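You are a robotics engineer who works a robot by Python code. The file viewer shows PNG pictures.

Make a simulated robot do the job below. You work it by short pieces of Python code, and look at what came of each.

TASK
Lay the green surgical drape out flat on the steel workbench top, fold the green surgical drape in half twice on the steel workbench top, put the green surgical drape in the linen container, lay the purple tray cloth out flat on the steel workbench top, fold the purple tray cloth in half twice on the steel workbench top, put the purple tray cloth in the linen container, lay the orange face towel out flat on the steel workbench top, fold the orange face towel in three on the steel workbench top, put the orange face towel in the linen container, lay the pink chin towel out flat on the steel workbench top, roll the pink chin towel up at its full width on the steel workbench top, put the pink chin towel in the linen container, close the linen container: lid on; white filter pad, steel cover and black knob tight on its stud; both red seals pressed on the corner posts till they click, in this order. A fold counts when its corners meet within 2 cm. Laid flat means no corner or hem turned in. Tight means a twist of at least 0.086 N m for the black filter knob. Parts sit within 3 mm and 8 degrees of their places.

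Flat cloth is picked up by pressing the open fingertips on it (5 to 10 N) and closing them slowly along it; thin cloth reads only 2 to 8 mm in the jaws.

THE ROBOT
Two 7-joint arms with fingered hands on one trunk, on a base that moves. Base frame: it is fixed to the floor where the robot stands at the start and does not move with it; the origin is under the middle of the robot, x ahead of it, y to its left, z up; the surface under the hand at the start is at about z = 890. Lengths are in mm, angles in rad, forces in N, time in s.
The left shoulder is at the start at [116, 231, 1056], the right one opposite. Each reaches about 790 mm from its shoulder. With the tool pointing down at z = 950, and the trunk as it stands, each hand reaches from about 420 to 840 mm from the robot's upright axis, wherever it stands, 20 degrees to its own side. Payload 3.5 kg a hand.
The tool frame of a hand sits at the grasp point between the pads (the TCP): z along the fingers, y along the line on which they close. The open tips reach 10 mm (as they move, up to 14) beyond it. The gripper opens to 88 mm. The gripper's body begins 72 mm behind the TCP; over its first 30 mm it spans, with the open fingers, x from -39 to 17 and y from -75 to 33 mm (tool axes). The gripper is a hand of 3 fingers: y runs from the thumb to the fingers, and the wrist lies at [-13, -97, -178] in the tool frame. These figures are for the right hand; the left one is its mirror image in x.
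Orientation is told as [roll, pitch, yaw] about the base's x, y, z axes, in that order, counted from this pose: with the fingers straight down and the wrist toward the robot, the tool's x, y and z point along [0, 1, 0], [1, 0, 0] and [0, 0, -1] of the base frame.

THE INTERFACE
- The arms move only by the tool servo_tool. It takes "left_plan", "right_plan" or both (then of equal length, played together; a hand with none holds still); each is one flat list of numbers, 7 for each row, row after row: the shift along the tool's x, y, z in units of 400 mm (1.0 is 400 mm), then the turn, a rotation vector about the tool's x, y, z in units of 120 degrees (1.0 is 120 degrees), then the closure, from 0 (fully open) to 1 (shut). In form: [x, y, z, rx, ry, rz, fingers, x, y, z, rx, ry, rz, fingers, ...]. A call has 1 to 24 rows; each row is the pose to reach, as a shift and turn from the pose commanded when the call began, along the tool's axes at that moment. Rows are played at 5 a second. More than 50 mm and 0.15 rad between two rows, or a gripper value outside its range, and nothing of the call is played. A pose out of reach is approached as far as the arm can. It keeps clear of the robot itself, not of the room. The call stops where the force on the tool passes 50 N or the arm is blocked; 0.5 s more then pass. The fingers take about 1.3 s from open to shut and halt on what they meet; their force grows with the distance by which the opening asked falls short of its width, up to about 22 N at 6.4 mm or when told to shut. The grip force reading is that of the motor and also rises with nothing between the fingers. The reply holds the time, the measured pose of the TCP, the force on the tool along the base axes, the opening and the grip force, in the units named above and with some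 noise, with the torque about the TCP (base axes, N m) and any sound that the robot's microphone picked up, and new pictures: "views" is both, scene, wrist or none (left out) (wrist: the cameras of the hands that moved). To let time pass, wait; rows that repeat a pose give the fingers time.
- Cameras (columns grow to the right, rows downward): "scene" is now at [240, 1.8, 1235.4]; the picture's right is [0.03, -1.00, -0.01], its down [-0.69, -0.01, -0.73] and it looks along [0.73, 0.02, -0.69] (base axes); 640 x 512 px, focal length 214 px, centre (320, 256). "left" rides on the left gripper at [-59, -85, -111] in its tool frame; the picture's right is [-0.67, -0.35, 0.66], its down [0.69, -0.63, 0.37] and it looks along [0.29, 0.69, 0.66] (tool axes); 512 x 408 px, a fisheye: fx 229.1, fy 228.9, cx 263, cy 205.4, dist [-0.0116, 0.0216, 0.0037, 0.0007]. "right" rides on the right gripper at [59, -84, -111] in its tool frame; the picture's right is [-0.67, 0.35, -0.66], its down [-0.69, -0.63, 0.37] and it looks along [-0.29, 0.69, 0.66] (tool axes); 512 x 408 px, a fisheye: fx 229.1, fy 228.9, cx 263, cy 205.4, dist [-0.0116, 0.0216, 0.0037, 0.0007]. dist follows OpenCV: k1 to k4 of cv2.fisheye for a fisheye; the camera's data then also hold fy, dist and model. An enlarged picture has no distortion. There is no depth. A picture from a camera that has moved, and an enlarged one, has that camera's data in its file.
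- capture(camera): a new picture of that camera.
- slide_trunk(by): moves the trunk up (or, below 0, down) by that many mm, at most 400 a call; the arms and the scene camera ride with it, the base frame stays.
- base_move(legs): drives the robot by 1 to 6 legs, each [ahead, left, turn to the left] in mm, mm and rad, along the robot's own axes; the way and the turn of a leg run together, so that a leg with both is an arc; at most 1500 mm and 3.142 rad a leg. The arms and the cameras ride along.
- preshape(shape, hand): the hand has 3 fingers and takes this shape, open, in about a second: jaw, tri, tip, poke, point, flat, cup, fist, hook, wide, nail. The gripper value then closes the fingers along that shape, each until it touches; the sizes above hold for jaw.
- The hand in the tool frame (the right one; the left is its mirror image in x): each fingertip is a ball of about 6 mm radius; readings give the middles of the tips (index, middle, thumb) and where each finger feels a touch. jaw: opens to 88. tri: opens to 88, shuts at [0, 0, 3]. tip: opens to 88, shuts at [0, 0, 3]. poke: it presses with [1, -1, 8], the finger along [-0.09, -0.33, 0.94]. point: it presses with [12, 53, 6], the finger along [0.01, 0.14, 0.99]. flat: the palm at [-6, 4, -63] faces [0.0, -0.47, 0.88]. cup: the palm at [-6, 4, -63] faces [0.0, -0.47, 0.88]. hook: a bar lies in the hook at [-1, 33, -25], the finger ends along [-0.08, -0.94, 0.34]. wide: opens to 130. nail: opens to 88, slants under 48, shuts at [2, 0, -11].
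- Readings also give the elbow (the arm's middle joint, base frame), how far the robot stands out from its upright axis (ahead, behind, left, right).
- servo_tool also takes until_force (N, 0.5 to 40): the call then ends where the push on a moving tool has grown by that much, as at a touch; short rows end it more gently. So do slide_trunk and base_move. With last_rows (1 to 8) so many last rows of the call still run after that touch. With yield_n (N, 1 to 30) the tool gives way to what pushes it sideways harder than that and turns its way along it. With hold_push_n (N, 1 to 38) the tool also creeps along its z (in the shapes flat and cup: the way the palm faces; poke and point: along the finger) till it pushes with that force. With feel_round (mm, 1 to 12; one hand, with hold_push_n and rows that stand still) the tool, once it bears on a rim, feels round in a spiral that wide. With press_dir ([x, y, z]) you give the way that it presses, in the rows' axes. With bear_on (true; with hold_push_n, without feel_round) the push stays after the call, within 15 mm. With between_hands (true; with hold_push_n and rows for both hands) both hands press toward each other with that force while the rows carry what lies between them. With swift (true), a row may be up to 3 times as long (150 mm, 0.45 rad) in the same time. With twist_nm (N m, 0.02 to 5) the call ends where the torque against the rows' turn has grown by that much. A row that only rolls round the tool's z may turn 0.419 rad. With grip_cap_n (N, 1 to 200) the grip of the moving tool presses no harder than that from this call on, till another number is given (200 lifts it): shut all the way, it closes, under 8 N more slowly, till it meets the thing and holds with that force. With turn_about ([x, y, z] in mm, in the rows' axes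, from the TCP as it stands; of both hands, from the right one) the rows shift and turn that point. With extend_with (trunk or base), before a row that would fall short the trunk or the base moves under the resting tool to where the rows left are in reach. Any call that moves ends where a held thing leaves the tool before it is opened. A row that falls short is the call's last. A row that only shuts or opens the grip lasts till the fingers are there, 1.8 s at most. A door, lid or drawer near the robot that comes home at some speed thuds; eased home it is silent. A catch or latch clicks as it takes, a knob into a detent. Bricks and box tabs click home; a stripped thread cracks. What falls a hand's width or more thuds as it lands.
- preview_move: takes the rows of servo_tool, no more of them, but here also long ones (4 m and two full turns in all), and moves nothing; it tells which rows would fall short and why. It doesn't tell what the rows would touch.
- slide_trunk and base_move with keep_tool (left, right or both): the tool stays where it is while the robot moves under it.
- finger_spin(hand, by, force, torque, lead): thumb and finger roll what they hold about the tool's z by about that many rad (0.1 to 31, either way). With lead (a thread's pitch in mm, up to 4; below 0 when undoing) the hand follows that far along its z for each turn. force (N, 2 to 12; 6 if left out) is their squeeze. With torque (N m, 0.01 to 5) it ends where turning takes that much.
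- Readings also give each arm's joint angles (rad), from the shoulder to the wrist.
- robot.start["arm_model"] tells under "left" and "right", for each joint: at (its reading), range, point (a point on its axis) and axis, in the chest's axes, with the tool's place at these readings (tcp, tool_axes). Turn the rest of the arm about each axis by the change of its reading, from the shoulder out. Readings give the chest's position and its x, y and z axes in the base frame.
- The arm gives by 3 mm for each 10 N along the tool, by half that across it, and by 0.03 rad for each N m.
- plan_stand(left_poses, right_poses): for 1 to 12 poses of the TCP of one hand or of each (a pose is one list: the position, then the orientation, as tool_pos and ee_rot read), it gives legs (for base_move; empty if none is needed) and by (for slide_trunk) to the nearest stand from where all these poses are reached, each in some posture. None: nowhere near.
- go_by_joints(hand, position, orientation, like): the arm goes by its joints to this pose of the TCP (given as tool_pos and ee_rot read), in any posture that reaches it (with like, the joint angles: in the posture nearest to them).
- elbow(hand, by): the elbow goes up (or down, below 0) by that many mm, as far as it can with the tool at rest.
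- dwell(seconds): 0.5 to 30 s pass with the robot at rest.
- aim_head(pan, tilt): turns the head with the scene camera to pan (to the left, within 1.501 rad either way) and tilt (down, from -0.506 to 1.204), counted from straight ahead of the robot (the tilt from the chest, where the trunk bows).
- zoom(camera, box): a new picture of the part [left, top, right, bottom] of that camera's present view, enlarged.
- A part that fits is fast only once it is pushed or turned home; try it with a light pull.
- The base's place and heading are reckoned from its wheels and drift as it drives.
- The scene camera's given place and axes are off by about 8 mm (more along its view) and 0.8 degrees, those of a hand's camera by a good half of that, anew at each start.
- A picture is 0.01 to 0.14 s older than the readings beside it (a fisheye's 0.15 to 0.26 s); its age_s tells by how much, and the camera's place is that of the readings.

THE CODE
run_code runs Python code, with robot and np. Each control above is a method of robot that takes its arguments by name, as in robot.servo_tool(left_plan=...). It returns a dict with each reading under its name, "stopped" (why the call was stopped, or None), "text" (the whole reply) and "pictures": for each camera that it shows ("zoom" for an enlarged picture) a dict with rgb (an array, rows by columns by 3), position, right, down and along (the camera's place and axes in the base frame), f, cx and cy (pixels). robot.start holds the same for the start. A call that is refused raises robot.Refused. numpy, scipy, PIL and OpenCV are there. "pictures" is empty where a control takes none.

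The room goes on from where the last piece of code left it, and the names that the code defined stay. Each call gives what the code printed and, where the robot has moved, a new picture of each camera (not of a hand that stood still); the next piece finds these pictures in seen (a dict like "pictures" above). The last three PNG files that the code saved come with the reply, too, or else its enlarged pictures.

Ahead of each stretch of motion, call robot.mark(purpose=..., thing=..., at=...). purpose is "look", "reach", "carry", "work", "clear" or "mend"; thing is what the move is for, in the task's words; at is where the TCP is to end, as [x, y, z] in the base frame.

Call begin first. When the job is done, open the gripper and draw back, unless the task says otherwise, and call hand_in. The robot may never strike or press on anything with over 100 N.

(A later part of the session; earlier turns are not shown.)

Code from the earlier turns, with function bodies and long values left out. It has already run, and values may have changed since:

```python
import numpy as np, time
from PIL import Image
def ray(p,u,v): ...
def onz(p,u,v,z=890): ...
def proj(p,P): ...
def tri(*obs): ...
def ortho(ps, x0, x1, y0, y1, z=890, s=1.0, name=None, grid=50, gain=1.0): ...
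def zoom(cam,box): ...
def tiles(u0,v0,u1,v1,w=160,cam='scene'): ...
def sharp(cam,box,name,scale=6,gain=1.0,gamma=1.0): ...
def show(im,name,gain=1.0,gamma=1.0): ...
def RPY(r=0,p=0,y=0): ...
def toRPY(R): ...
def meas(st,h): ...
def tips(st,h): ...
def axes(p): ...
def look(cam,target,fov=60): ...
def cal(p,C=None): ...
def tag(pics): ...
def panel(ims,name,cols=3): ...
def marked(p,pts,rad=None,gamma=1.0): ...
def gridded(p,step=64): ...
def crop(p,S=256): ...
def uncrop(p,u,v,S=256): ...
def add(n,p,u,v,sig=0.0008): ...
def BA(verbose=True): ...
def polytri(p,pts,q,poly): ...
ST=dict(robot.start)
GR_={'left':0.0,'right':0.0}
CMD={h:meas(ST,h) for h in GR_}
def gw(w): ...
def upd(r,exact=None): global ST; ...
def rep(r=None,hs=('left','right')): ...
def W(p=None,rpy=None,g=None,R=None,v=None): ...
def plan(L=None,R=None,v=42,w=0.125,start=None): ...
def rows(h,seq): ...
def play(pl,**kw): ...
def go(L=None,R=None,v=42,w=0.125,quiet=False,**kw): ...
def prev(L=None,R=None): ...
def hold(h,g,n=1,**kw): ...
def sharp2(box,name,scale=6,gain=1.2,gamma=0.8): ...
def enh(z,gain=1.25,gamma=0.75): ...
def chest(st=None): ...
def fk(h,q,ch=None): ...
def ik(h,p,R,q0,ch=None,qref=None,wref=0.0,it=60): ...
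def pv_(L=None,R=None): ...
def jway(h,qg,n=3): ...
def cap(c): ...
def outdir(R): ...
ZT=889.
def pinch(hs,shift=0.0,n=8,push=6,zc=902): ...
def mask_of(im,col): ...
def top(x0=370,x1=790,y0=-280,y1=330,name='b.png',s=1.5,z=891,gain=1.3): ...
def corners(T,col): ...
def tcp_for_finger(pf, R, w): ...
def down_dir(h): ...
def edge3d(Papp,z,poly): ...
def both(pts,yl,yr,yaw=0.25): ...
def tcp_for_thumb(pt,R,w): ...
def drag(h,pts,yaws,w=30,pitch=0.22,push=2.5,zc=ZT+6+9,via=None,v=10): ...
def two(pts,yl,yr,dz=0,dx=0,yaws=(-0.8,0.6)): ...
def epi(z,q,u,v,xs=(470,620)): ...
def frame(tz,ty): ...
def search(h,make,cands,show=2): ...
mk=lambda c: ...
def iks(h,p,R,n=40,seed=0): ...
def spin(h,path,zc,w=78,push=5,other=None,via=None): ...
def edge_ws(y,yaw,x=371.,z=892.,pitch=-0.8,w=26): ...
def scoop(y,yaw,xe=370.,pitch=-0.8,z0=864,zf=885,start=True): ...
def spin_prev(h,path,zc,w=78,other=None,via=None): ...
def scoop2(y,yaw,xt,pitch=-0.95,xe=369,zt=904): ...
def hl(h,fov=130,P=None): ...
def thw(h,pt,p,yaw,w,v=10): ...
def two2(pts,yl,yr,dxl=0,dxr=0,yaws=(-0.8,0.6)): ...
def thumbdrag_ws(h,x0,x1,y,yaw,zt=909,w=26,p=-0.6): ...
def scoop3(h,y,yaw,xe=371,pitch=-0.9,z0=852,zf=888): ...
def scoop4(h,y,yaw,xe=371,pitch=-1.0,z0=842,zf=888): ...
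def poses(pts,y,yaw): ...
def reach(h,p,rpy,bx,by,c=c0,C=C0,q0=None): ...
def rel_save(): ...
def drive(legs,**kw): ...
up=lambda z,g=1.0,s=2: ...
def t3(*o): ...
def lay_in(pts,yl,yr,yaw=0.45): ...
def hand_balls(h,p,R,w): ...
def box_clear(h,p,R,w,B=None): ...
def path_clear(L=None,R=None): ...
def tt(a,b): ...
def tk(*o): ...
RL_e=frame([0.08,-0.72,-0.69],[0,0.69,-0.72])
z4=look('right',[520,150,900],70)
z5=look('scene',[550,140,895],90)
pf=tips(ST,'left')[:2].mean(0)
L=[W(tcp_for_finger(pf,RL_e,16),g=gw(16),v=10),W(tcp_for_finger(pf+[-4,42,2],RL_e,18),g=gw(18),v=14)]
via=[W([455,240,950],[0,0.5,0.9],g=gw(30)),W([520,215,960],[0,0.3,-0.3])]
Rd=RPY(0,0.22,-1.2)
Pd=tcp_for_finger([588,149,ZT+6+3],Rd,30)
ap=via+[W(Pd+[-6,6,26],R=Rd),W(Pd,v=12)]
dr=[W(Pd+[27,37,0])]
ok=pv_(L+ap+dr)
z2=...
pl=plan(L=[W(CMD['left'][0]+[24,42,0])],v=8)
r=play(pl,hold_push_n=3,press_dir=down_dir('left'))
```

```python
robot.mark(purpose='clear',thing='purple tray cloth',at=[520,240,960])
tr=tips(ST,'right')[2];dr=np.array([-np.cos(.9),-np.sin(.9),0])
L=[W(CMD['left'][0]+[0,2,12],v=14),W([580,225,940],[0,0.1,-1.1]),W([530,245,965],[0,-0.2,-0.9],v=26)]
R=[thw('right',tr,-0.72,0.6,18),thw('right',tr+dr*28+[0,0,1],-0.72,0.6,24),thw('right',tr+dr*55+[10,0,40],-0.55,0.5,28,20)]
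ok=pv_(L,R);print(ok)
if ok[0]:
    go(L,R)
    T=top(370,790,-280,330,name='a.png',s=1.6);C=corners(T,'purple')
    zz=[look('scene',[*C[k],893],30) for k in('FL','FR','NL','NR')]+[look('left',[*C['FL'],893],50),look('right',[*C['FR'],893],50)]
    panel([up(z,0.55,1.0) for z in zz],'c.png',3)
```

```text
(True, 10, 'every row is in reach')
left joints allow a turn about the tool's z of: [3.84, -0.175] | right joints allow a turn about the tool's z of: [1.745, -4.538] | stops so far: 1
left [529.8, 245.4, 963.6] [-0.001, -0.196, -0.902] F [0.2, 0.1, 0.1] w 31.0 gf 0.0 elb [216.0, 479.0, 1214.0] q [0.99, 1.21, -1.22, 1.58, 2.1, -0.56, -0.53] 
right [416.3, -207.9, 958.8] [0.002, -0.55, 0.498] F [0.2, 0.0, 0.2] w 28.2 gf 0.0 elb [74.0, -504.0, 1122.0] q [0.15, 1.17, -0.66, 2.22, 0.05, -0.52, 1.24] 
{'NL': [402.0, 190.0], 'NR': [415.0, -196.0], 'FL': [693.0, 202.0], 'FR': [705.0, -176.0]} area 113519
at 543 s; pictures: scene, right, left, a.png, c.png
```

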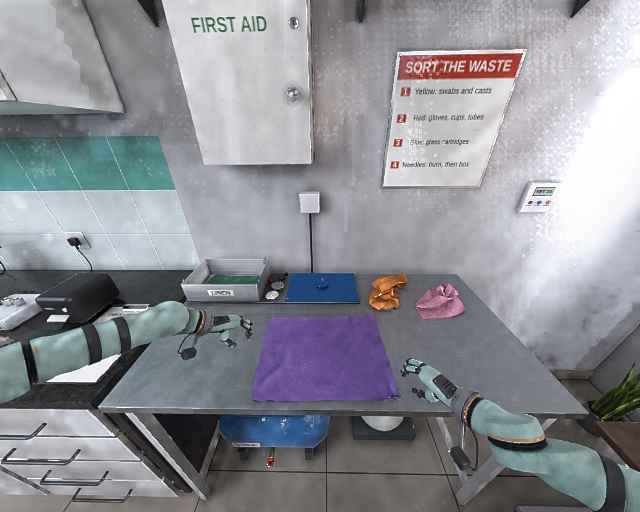

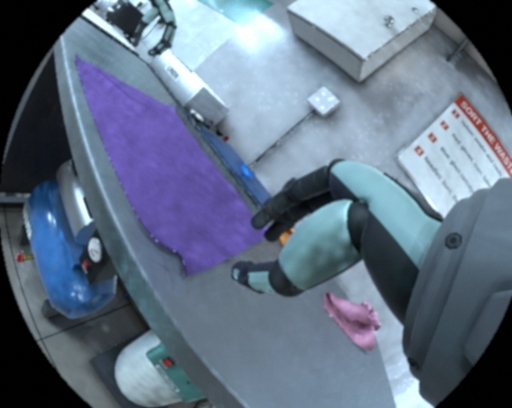

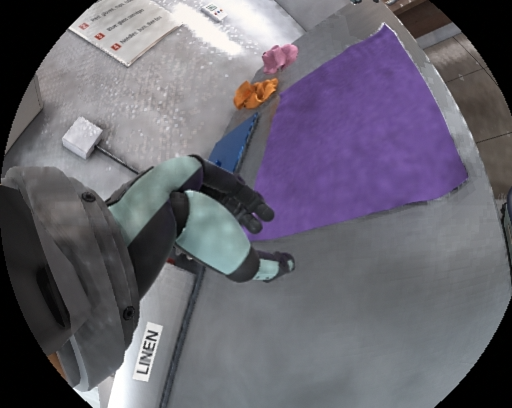

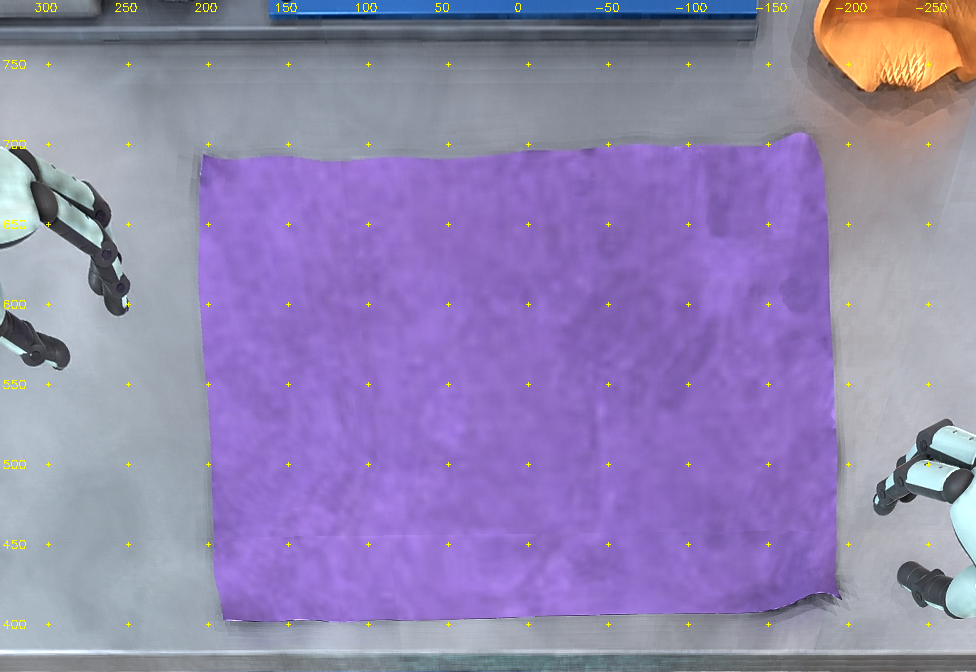

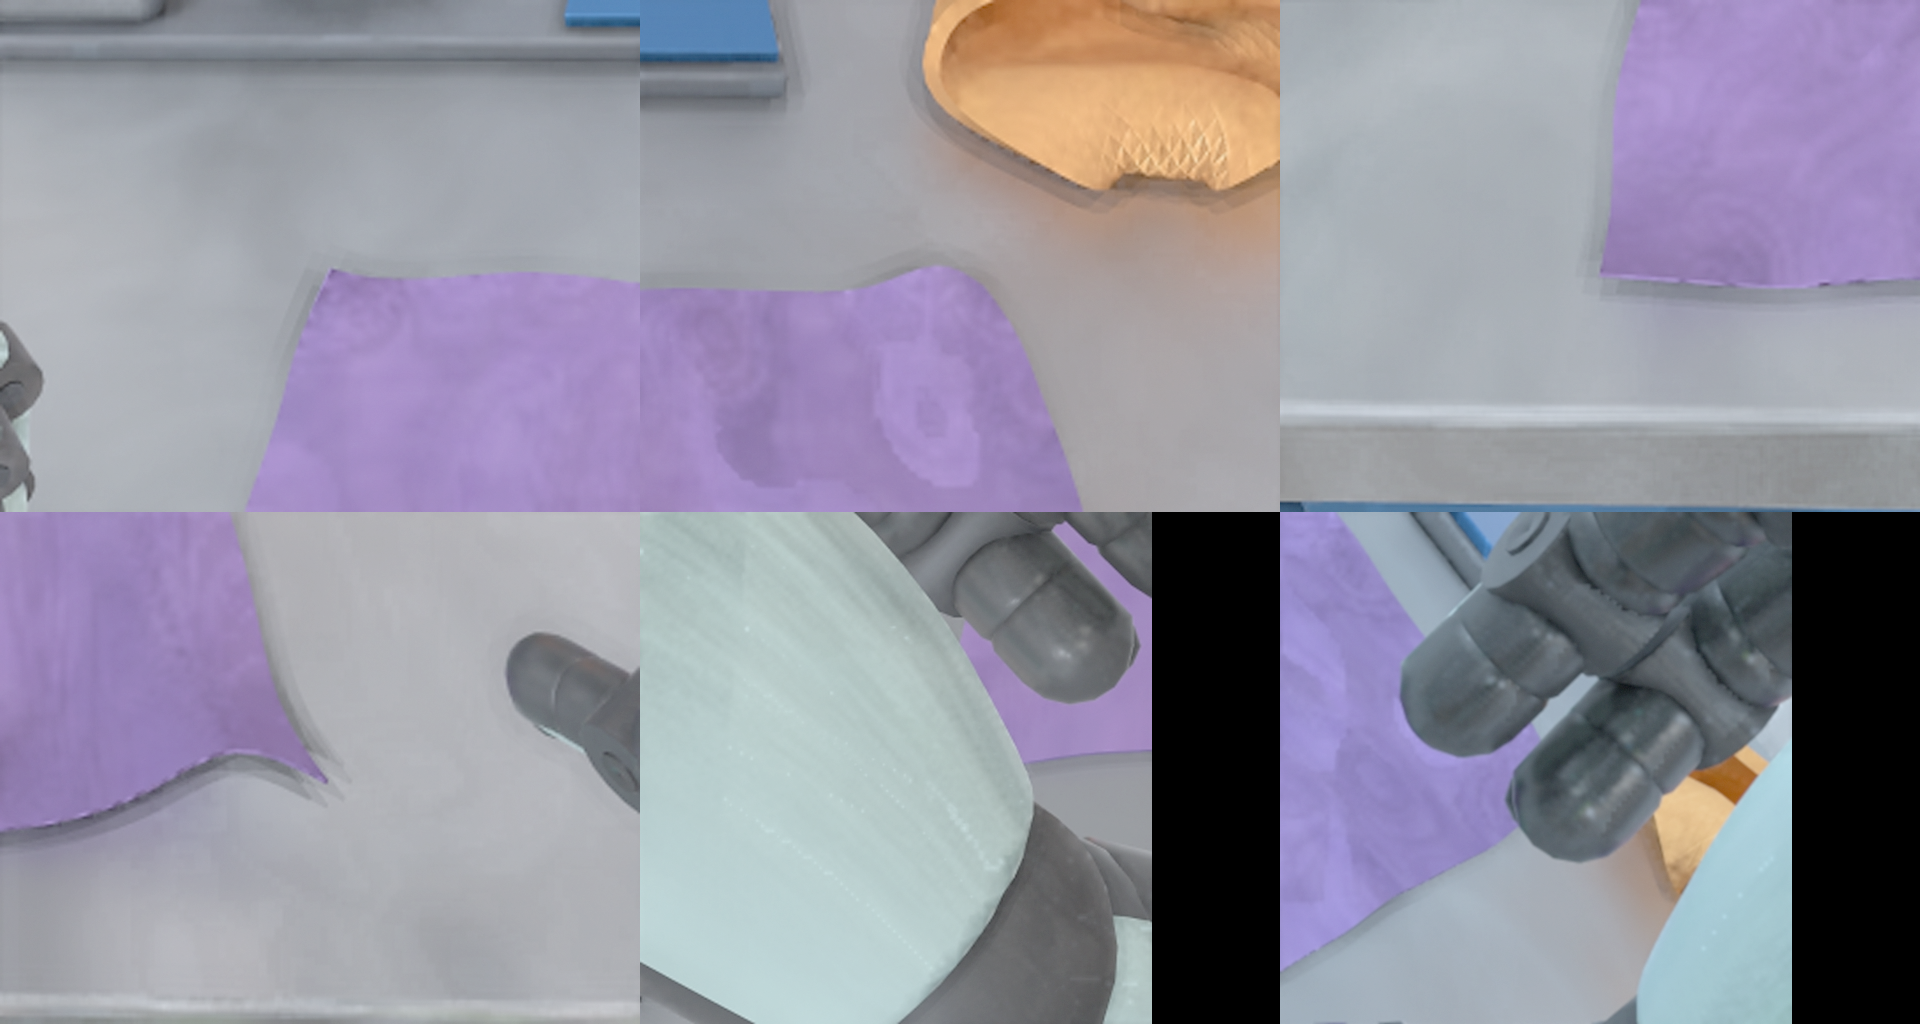

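```python
z2=look('left',[700,-178,895],26);z3=look('scene',[700,-178,895],16)
Image.fromarray(up(z2,0.6,1.6)).save('a.png')
print(tri((cal(z3),320,256),(cal(z2),256,256)))
Image.fromarray(up(z3,0.6,1.3)).save('c.png')
```

```text
(array([ 700.6, -177.5,  897.8]), [2.1, 2.1])
at 543 s; pictures: a.png, c.png
```

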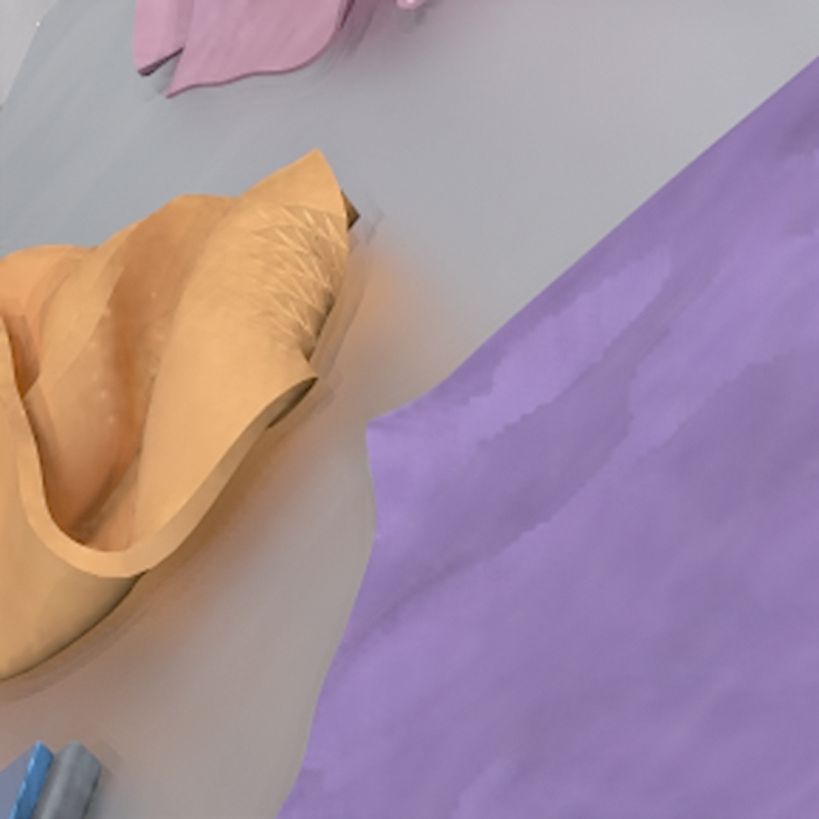

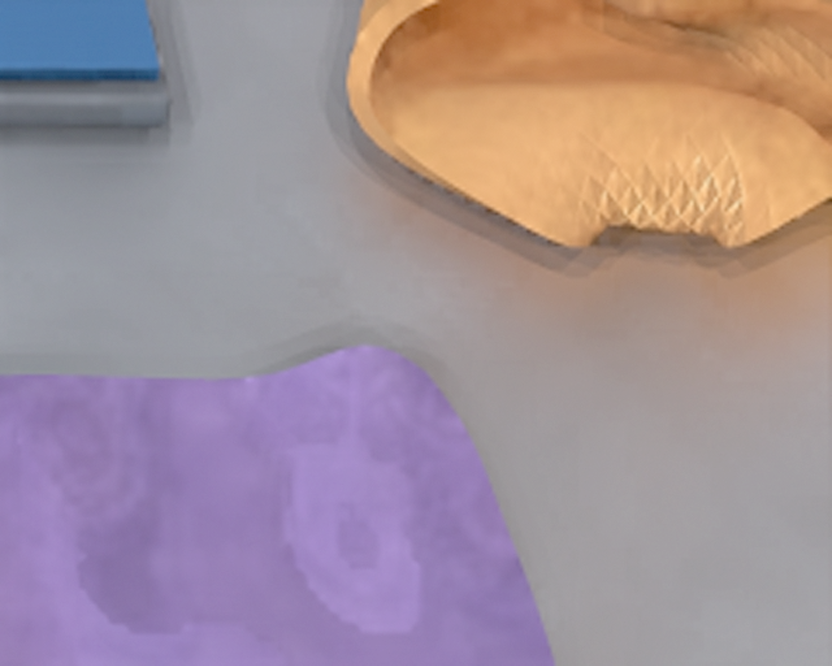

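```python
CAMT={'left':(np.array([-59,-85,-111.]),np.array([[-0.67,-0.35,0.66],[0.69,-0.63,0.37],[0.29,0.69,0.66]])),'right':(np.array([59,-84,-111.]),np.array([[-0.67,0.35,-0.66],[-0.69,-0.63,0.37],[-0.29,0.69,0.66]]))}
def pix(h,p,R,T):
    c,A=CAMT[h];v=A@(R.T@(np.array(T,float)-p)-c);r=np.hypot(v[0],v[1]);th=np.arctan2(r,v[2])
    return (np.array([263,205.4])+229*th*v[:2]/r).round(),(p+R@c).round()
for P,rpy in [([600,-290,990],[0,-0.3,0.5]),([620,-300,990],[0,-0.3,0.3]),([640,-290,1000],[0,-0.4,0.5])]:
    print(pix('right',np.array(P,float),RPY(*rpy),[700,-182,893]),pv_(R=[W(P,rpy)]))
robot.mark(purpose='look',thing='purple tray cloth',at=[640,-290,1000])
go(R=[W([640,-290,1000],[0,-0.4,0.5])])
z2=look('right',[700,-180,895],50);Image.fromarray(up(z2,0.55,1.6)).save('a.png')
```

```text
(array([197., 190.]), array([ 473., -292., 1071.])) (True, 6, 'every row is in reach')
(array([164., 176.]), array([ 495., -277., 1071.])) (True, 7, 'every row is in reach')
(array([163., 206.]), array([ 506., -296., 1070.])) (True, 7, 'every row is in reach')
right joints allow a turn about the tool's z of: [2.269, -0.873] | stops so far: 1
right [642.1, -290.3, 999.6] [0.003, -0.403, 0.503] F [0.2, -0.3, 0.5] w 28.3 gf 0.1 elb [270.0, -436.0, 1279.0] q [1.45, 1.11, -1.9, 1.3, 0.76, 0.17, 0.97]
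at 545 s; pictures: scene, right, a.png
```

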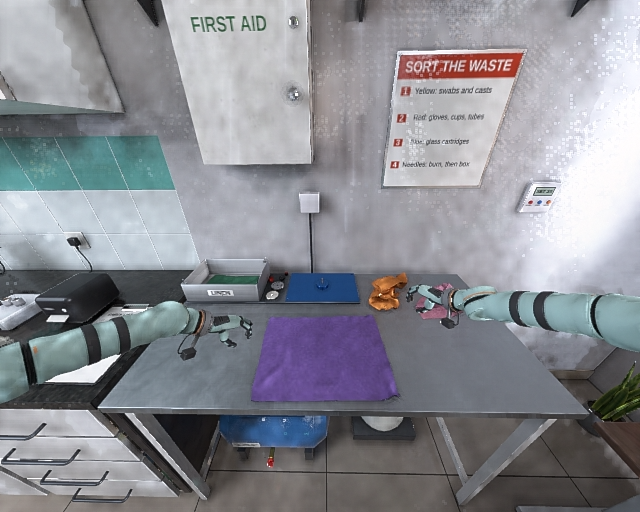

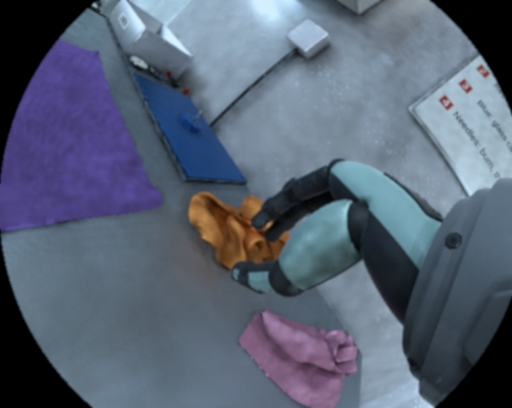

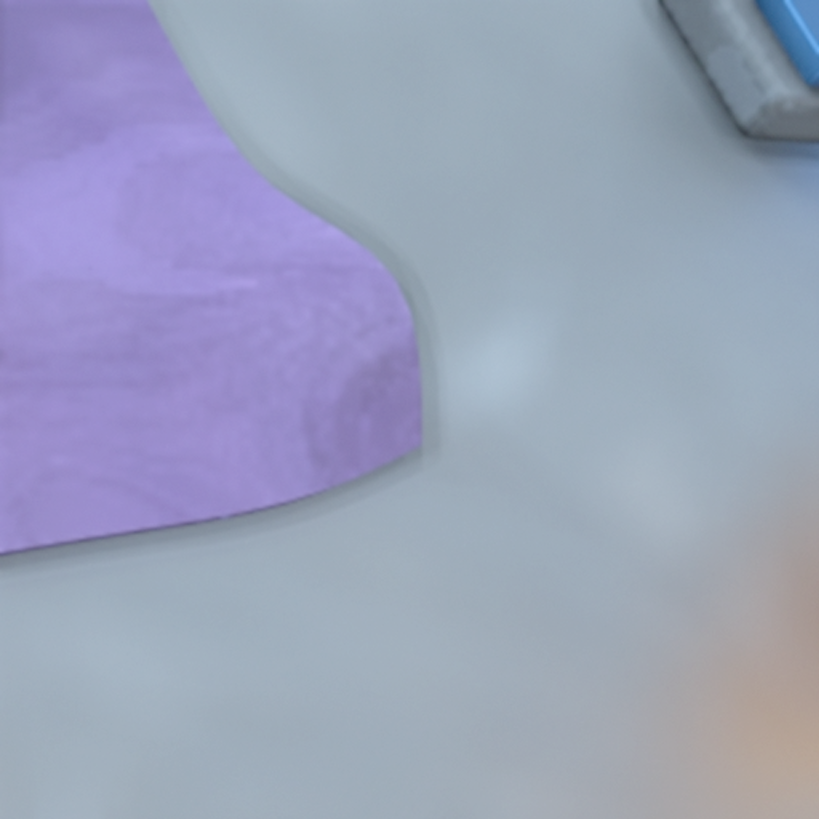

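```python
robot.mark(purpose='reach',thing='purple tray cloth',at=[415,165,908])
def edge_drag(xl,yl,dl,xr,yr,dr,zt,viaL=(),viaR=(),push=3,yaws=(-0.8,0.6)):
    al=list(viaL)+[thw('left',[xl,yl,zt+16],-0.6,yaws[0],26,24),thw('left',[xl,yl,zt],-0.6,yaws[0],26,10)]
    ar=list(viaR)+[thw('right',[xr,yr,zt+16],-0.6,yaws[1],26,24),thw('right',[xr,yr,zt],-0.6,yaws[1],26,10)]
    d1=[thw('left',[xl-dl,yl,zt],-0.6,yaws[0],26,10)];d2=[thw('right',[xr-dr,yr,zt],-0.6,yaws[1],26,10)]
    ok=pv_(al+d1,ar+d2)
    if not ok[0]: print(ok);return False
    go(al,ar,quiet=True)
    pl=plan(d1,d2,v=10)
    for h in pl: pl[h]=[(CMD[h][0],CMD[h][1],GR_[h])]*4+pl[h]
    r=play(pl,hold_push_n=push,press_dir=down_dir('right'));rep(r);return True
if edge_drag(455,160,45,462,-165,54,897,viaL=[W([500,205,955],[0,-0.4,-0.9])],viaR=[W([545,-215,965],[0,-0.5,0.75])]):
    T=top(320,740,-280,330,name='a.png',s=1.6);C=corners(T,'purple')
```

```text
left joints allow a turn about the tool's z of: [0.175, -5.061] | right joints allow a turn about the tool's z of: [1.047, -4.538] | stops so far: 1
left [419.9, 151.2, 910.9] [0.007, -0.595, -0.806] F [0.9, 0.2, 4.6] w 28.2 gf 0.0 elb [184.0, 492.0, 1174.0] q [0.8, 1.19, -1.51, 1.98, 1.86, 0.46, -0.96] {'left_touch': [None, None, [-3.3, -22.7, 9.9]]}
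right [421.3, -156.5, 910.3] [-0.001, -0.603, 0.604] F [0.7, -0.7, 3.8] w 27.6 gf 0.2 elb [64.0, -458.0, 1045.0] q [0.09, 0.86, -0.62, 2.04, 0.21, -0.36, 0.7] {'right_touch': [None, None, [3.5, -21.5, 9.7]]}
{'NL': [353.0, 188.0], 'NR': [352.0, -190.0], 'FL': [650.0, 196.0], 'FR': [652.0, -183.0]} area 108282
at 550 s; pictures: scene, right, left, a.png
```

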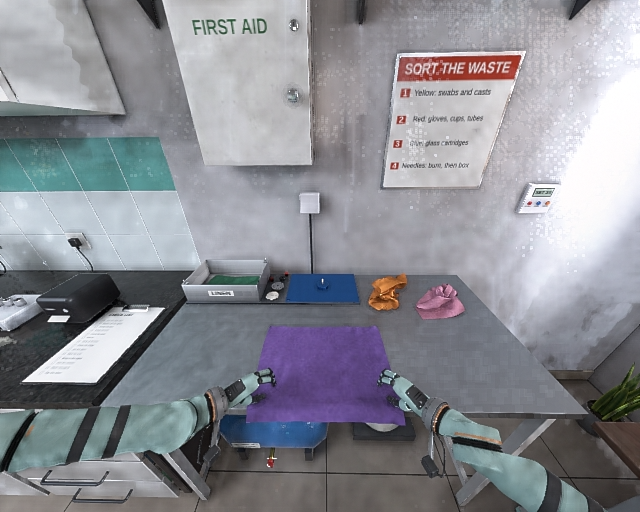

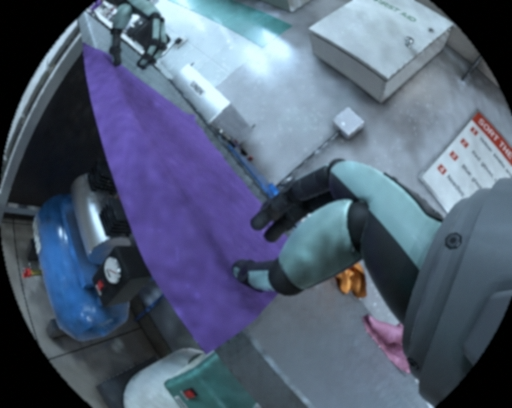

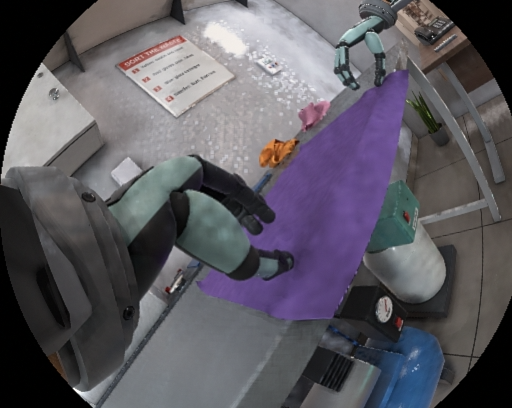

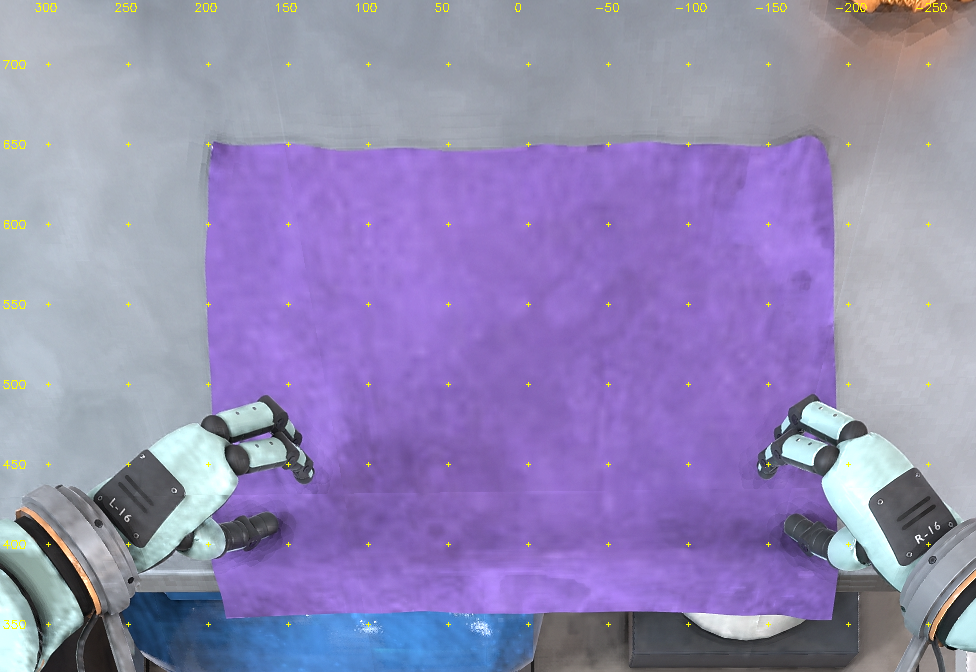

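```python
b=cal(cap('scene'));l=cal(cap('left'));r_=cal(cap('right'))
uv=lambda P:proj(b,np.array([*P,891.]))
print(tri((b,*uv(C['NL'])),(l,331,320)),tri((b,*uv(C['NR'])),(r_,207,352)))
def mirror(R): 
    M=np.diag([1,-1,1.]);return M@R@np.diag([-1,1,1.])
def scoop5(h,y,yaw,xe=373,pitch=-1.0,z0=848,zf=888):
    t=np.tan(yaw)*0.3
    f=lambda x,z,w,p=pitch,v=12:thw(h,[x,y+(x-xe)*t,z],p,yaw,w,v)
    return [f(xe-32,z0+40,50,pitch+0.1,26),f(xe-32,z0+4,74,v=20),f(xe+5,z0,76),f(xe,z0+20,54),f(xe-1,zf,26)]
def lift_back(h,yaw):
    t=tips(ST,h)[2];s=1 if h=='left' else -1
    return [thw(h,t+[-4,2*s,18],-0.65,yaw,30,16),thw(h,[350,t[1]+18*s,920],-0.8,yaw,42,28)]
REL=frame([0.05,-0.6,-0.8],[0.8,0.5,-0.33]);RER=mirror(REL);print(toRPY(REL).round(2),toRPY(RER).round(2))
def flip_ws(x0,xe,yl,yr,Lh,yaws=(-1.25,1.0)):
    xm=(x0+xe)/2+8
    pts=[(x0+22,897+50),(x0+0.45*(xm-x0)+20,897+0.72*Lh),(xm+8,897+0.96*Lh),(xm+0.55*(xe-xm),897+0.52*Lh),(xe-8,922),(xe,912)]
    oL=[RPY(0,-0.8,yaws[0]),RPY(0,-0.35,yaws[0]+0.1),RPY(-0.2,0.0,-0.6),RPY(-0.4,0.25,0.1),REL,REL]
    oR=[RPY(0,-0.8,yaws[1]),RPY(0,-0.35,yaws[1]-0.1),RPY(0.2,0.0,0.5),RPY(0.4,0.25,-0.1),RER,RER]
    return [W([x,yl,z],R=o) for (x,z),o in zip(pts,oL)],[W([x,yr,z],R=o) for (x,z),o in zip(pts,oR)]
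sl=lift_back('left',-0.9)+scoop5('left',170,-1.0);sr=lift_back('right',0.7)+scoop5('right',-170,0.8)
fl,fr=flip_ws(376,622,168,-170,124)
print(pv_(sl,sr));print(pv_(sl+fl,sr+fr))
```

```text
(array([355.9, 189.7, 885.9]), [0.4, 0.4]) (array([ 354.7, -192. ,  884.3]), [0.5, 0.5])
[-0.6  0.3  0.6] [ 0.6  0.3 -0.6]
(True, 15, 'every row is in reach')
(False, 37, 'left hand would fall short: row 23, 24 (row 23: joint 3, 7 at its end (1 is at the shoulder); short by 15.0 mm and 0.122 rad; another posture of the arm reaches the last pose; with extend_with the robot looks for a place from whic')
at 550 s; pictures: scene
```

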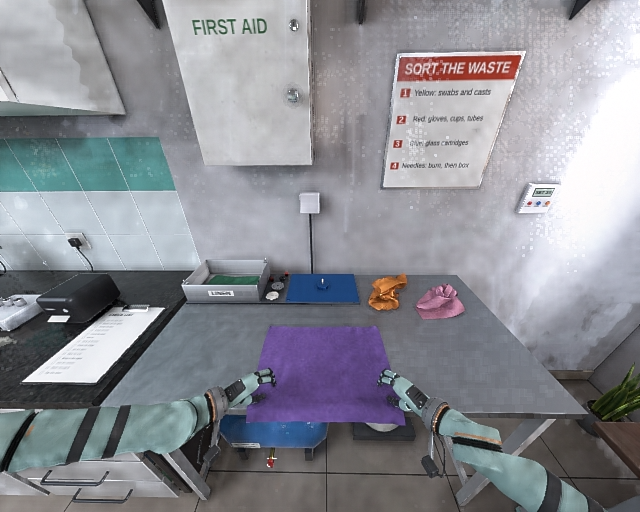

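```python
robot.mark(purpose='reach',thing='purple tray cloth',at=[375,168,895])
def scoop6(h,y,yaw,xe=373,pitch=-0.95,z0=866,zf=881):
    t=np.tan(yaw)*0.3
    f=lambda x,z,w,p=pitch,v=12:thw(h,[x,y+(x-xe)*t,z],p,yaw,w,v)
    return [f(xe-36,z0+26,44,pitch+0.1,26),f(xe-32,z0+1,52,v=18),f(xe,z0,52),f(xe-1,zf,28)]
sl=lift_back('left',-0.95)+scoop6('left',171,-1.05);sr=lift_back('right',0.7)+scoop6('right',-173,0.8)
ok=pv_(sl,sr);print(ok)
if ok[0]:
    go(sl,sr)
    zl=hl('left',130);zr=hl('right',130)
    ol=look('scene',CMD['left'][0],44);orr=look('scene',CMD['right'][0],44)
    panel([marked(z,[],gamma=0.6) for z in (zl,zr,ol,orr)],'a.png',2)
```

```text
(True, 12, 'every row is in reach')
left joints allow a turn about the tool's z of: [2.793, -2.094] | right joints allow a turn about the tool's z of: [1.396, -3.316] | stops so far: 1
left [377.2, 160.2, 897.3] [-0.004, -0.949, -1.045] F [-0.4, -1.0, -0.3] w 31.7 gf 0.1 elb [164.0, 487.0, 1141.0] q [0.65, 1.13, -1.54, 1.71, 0.61, 0.96, -0.2] 
right [378.9, -165.1, 897.9] [-0.002, -0.948, 0.8] F [-0.4, 0.4, -0.4] w 30.8 gf 8.5 elb [16.0, -452.0, 1038.0] q [-0.07, 0.83, -0.58, 1.83, -0.06, 0.46, 0.42]
at 554 s; pictures: scene, right, left, a.png
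```

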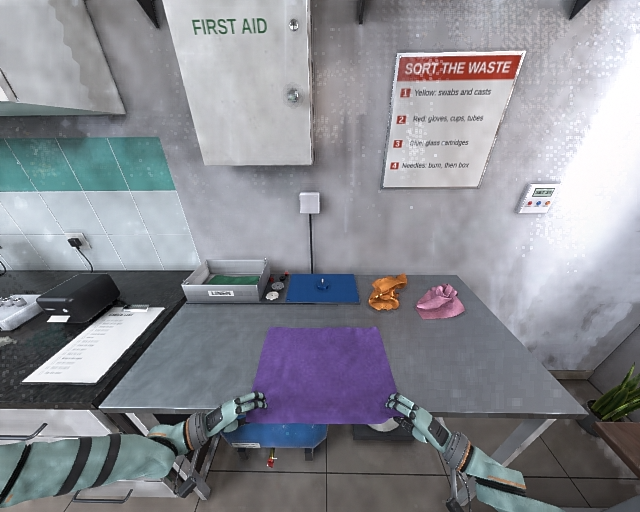

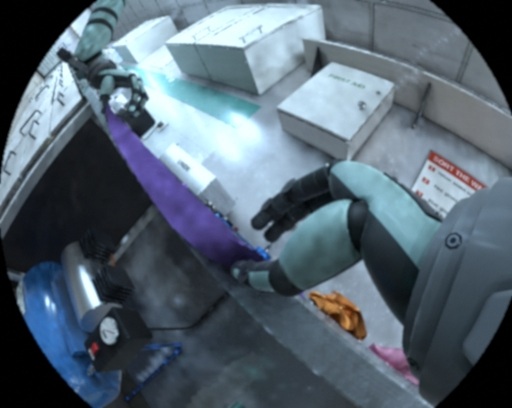

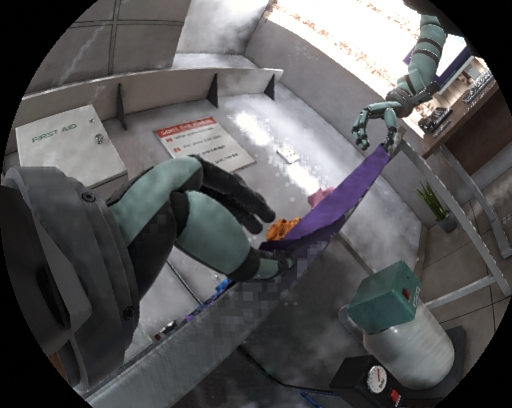

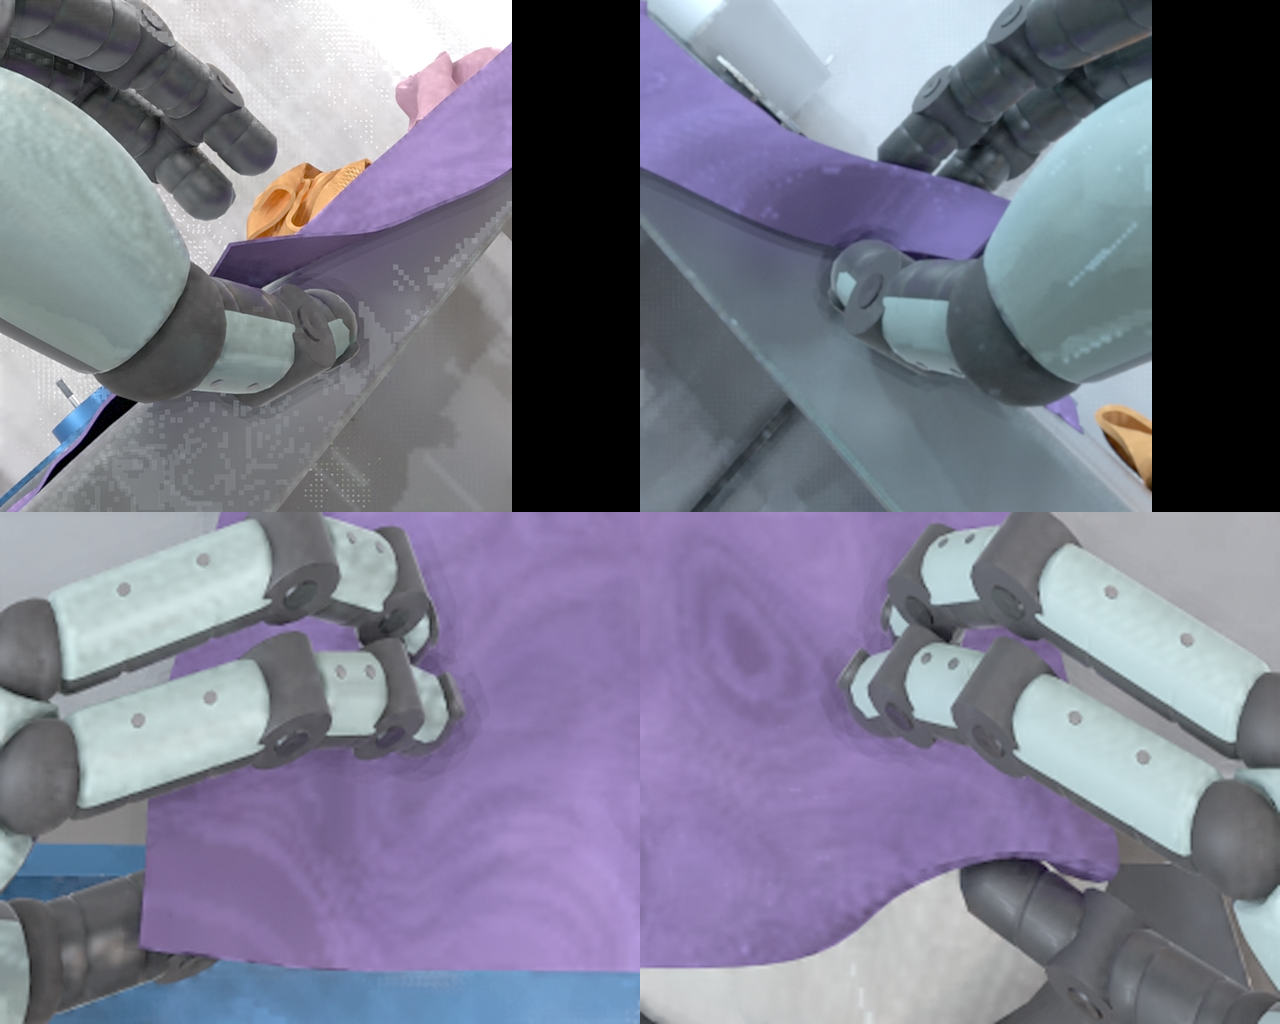

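```python
tl=np.array([372,170,887.]);tr=np.array([372.5,-172,887.])
L=[thw('left',tl,-0.9,-1.05,14),thw('left',tl+[0,0,3],-0.9,-1.05,2)];R=[thw('right',tr,-0.85,0.8,14),thw('right',tr+[0,0,3],-0.85,0.8,2)];L[-1]['g']=R[-1]['g']=1
go(L,R,quiet=True);hold(['left','right'],1,2)
zl=hl('left',130);zr=hl('right',130)
ol=look('scene',CMD['left'][0],44);orr=look('scene',CMD['right'][0],44)
panel([marked(z,[],gamma=0.6) for z in (zl,zr,ol,orr)],'a.png',2)
yl,yr=CMD['left'][0][1],CMD['right'][0][1]
for ya in [(-1.25,1.0),(-1.05,0.8),(-1.4,0.9)]:
    fl,fr=flip_ws(376,622,yl,yr,124,ya);print(ya,pv_(fl,fr))
```

```text
left joints allow a turn about the tool's z of: [2.793, -2.094] | right joints allow a turn about the tool's z of: [1.396, -3.491] | stops so far: 1
left [374.5, 167.0, 897.3] [0.001, -0.904, -1.05] F [-0.5, -0.7, 1.6] w 0.0 gf 13.3 elb [165.0, 491.0, 1148.0] q [0.66, 1.17, -1.55, 1.74, 0.64, 0.9, -0.19] 
right [373.7, -169.5, 898.9] [0.0, -0.845, 0.799] F [0.1, 0.9, 2.7] w 0.0 gf 13.3 elb [20.0, -467.0, 1052.0] q [-0.06, 0.9, -0.6, 1.9, -0.02, 0.31, 0.5] 
(-1.25, 1.0) (False, 23, 'left hand would fall short: row 21, 22 (row 21: joint 3, 7 at its end (1 is at the shoulder); short by 15.0 mm and 0.122 rad; another posture of the arm reaches the last pose; with extend_with the robot looks for a place from whic')
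(-1.05, 0.8) (True, 22, 'every row is in reach')
(-1.4, 0.9) (False, 25, 'left hand would fall short: row 22, 23 (row 22: joint 3, 7 at its end (1 is at the shoulder); short by 14.0 mm and 0.122 rad; another posture of the arm reaches the last pose; with extend_with the robot looks for a place from whic')
at 558 s; pictures: scene, right, left, a.png
```

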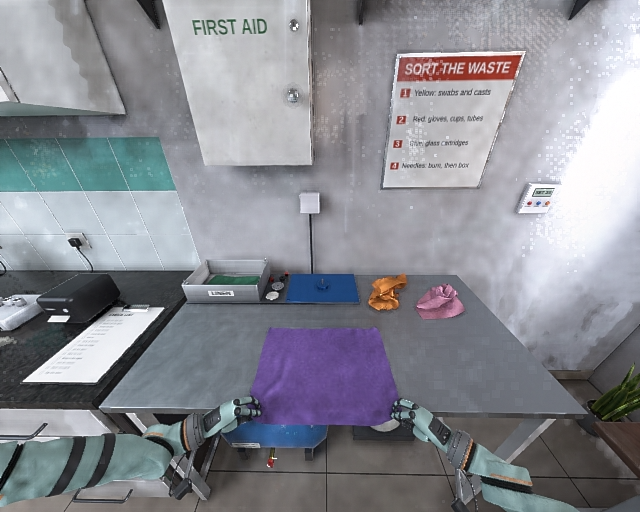

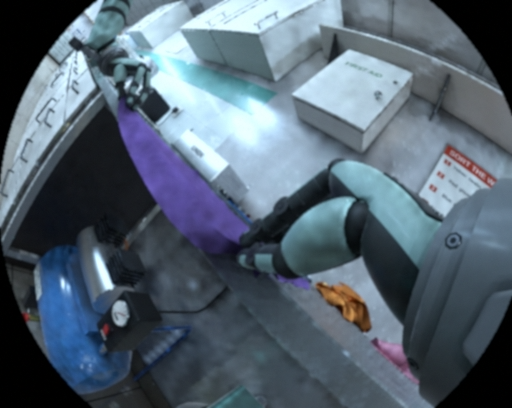

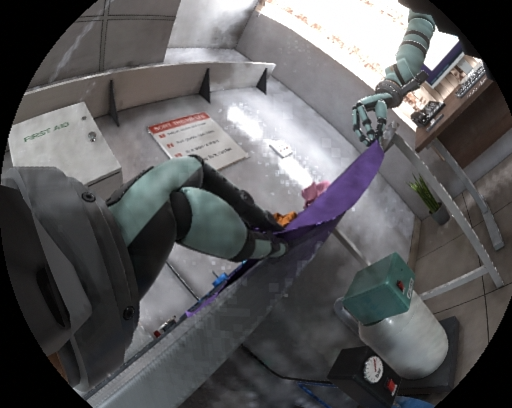

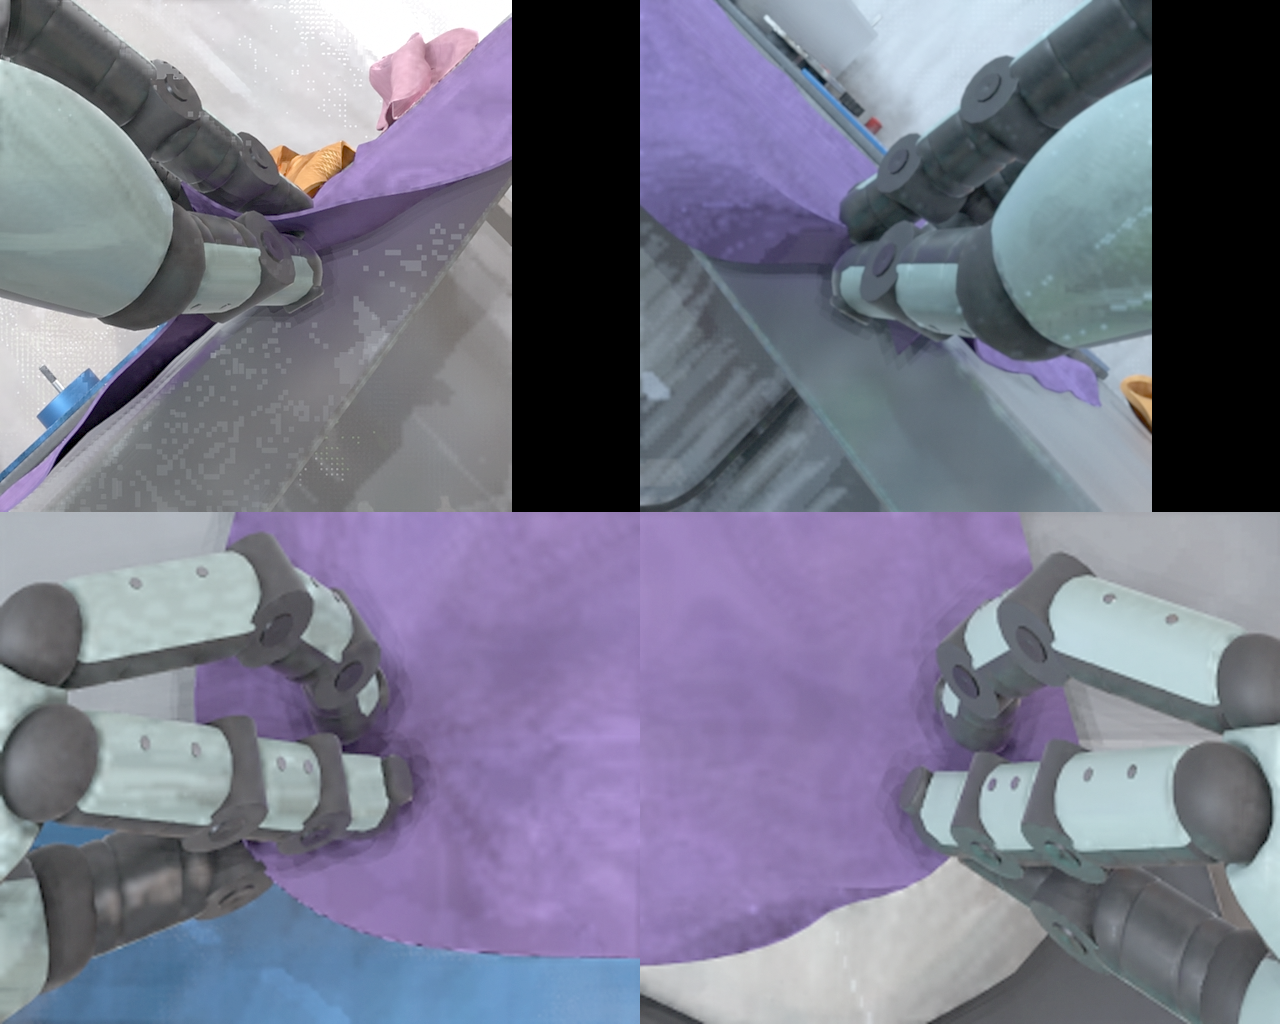

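```python
T=top(320,740,-280,330,name='a.png',s=1.6);C=corners(T,'purple')
robot.mark(purpose='work',thing='purple tray cloth',at=[610,170,912])
fl,_=flip_ws(376,606,168,-169,124,(-1.05,0.8));_,fr=flip_ws(376,616,168,-169,130,(-1.05,0.8))
ok=pv_(fl,fr);print(ok)
if ok[0]:
    go(fl,fr,v=26)
    T=top(420,720,-260,280,name='a.png',s=2)
    zl=hl('left',170);zr=hl('right',170)
    ol=look('scene',CMD['left'][0],50);orr=look('scene',CMD['right'][0],50)
    panel([marked(z,[],gamma=0.6) for z in (zl,zr,ol,orr)],'c.png',2)
```

```text
{'NL': [364.0, 180.0], 'NR': [365.0, -164.0], 'FL': [644.0, 195.0], 'FR': [645.0, -182.0]} area 109925
(True, 22, 'every row is in reach')
left joints allow a turn about the tool's z of: [1.571, -1.047] | right joints allow a turn about the tool's z of: [1.047, -0.524] | stops so far: 1
left [605.4, 166.1, 912.6] [-0.572, 0.333, 0.556] F [-0.2, 0.3, 0.3] w 0.0 gf 12.9 elb [306.0, 377.0, 1223.0] q [1.32, 0.83, -1.68, 1.31, 1.33, -0.62, 2.06] 
right [616.3, -168.7, 910.3] [0.562, 0.34, -0.561] F [0.0, 0.3, 0.1] w 0.0 gf 12.9 elb [296.0, -382.0, 1186.0] q [1.16, 0.81, -1.39, 1.25, 1.34, -0.79, 1.92]
at 563 s; pictures: scene, right, left, a.png, c.png
```

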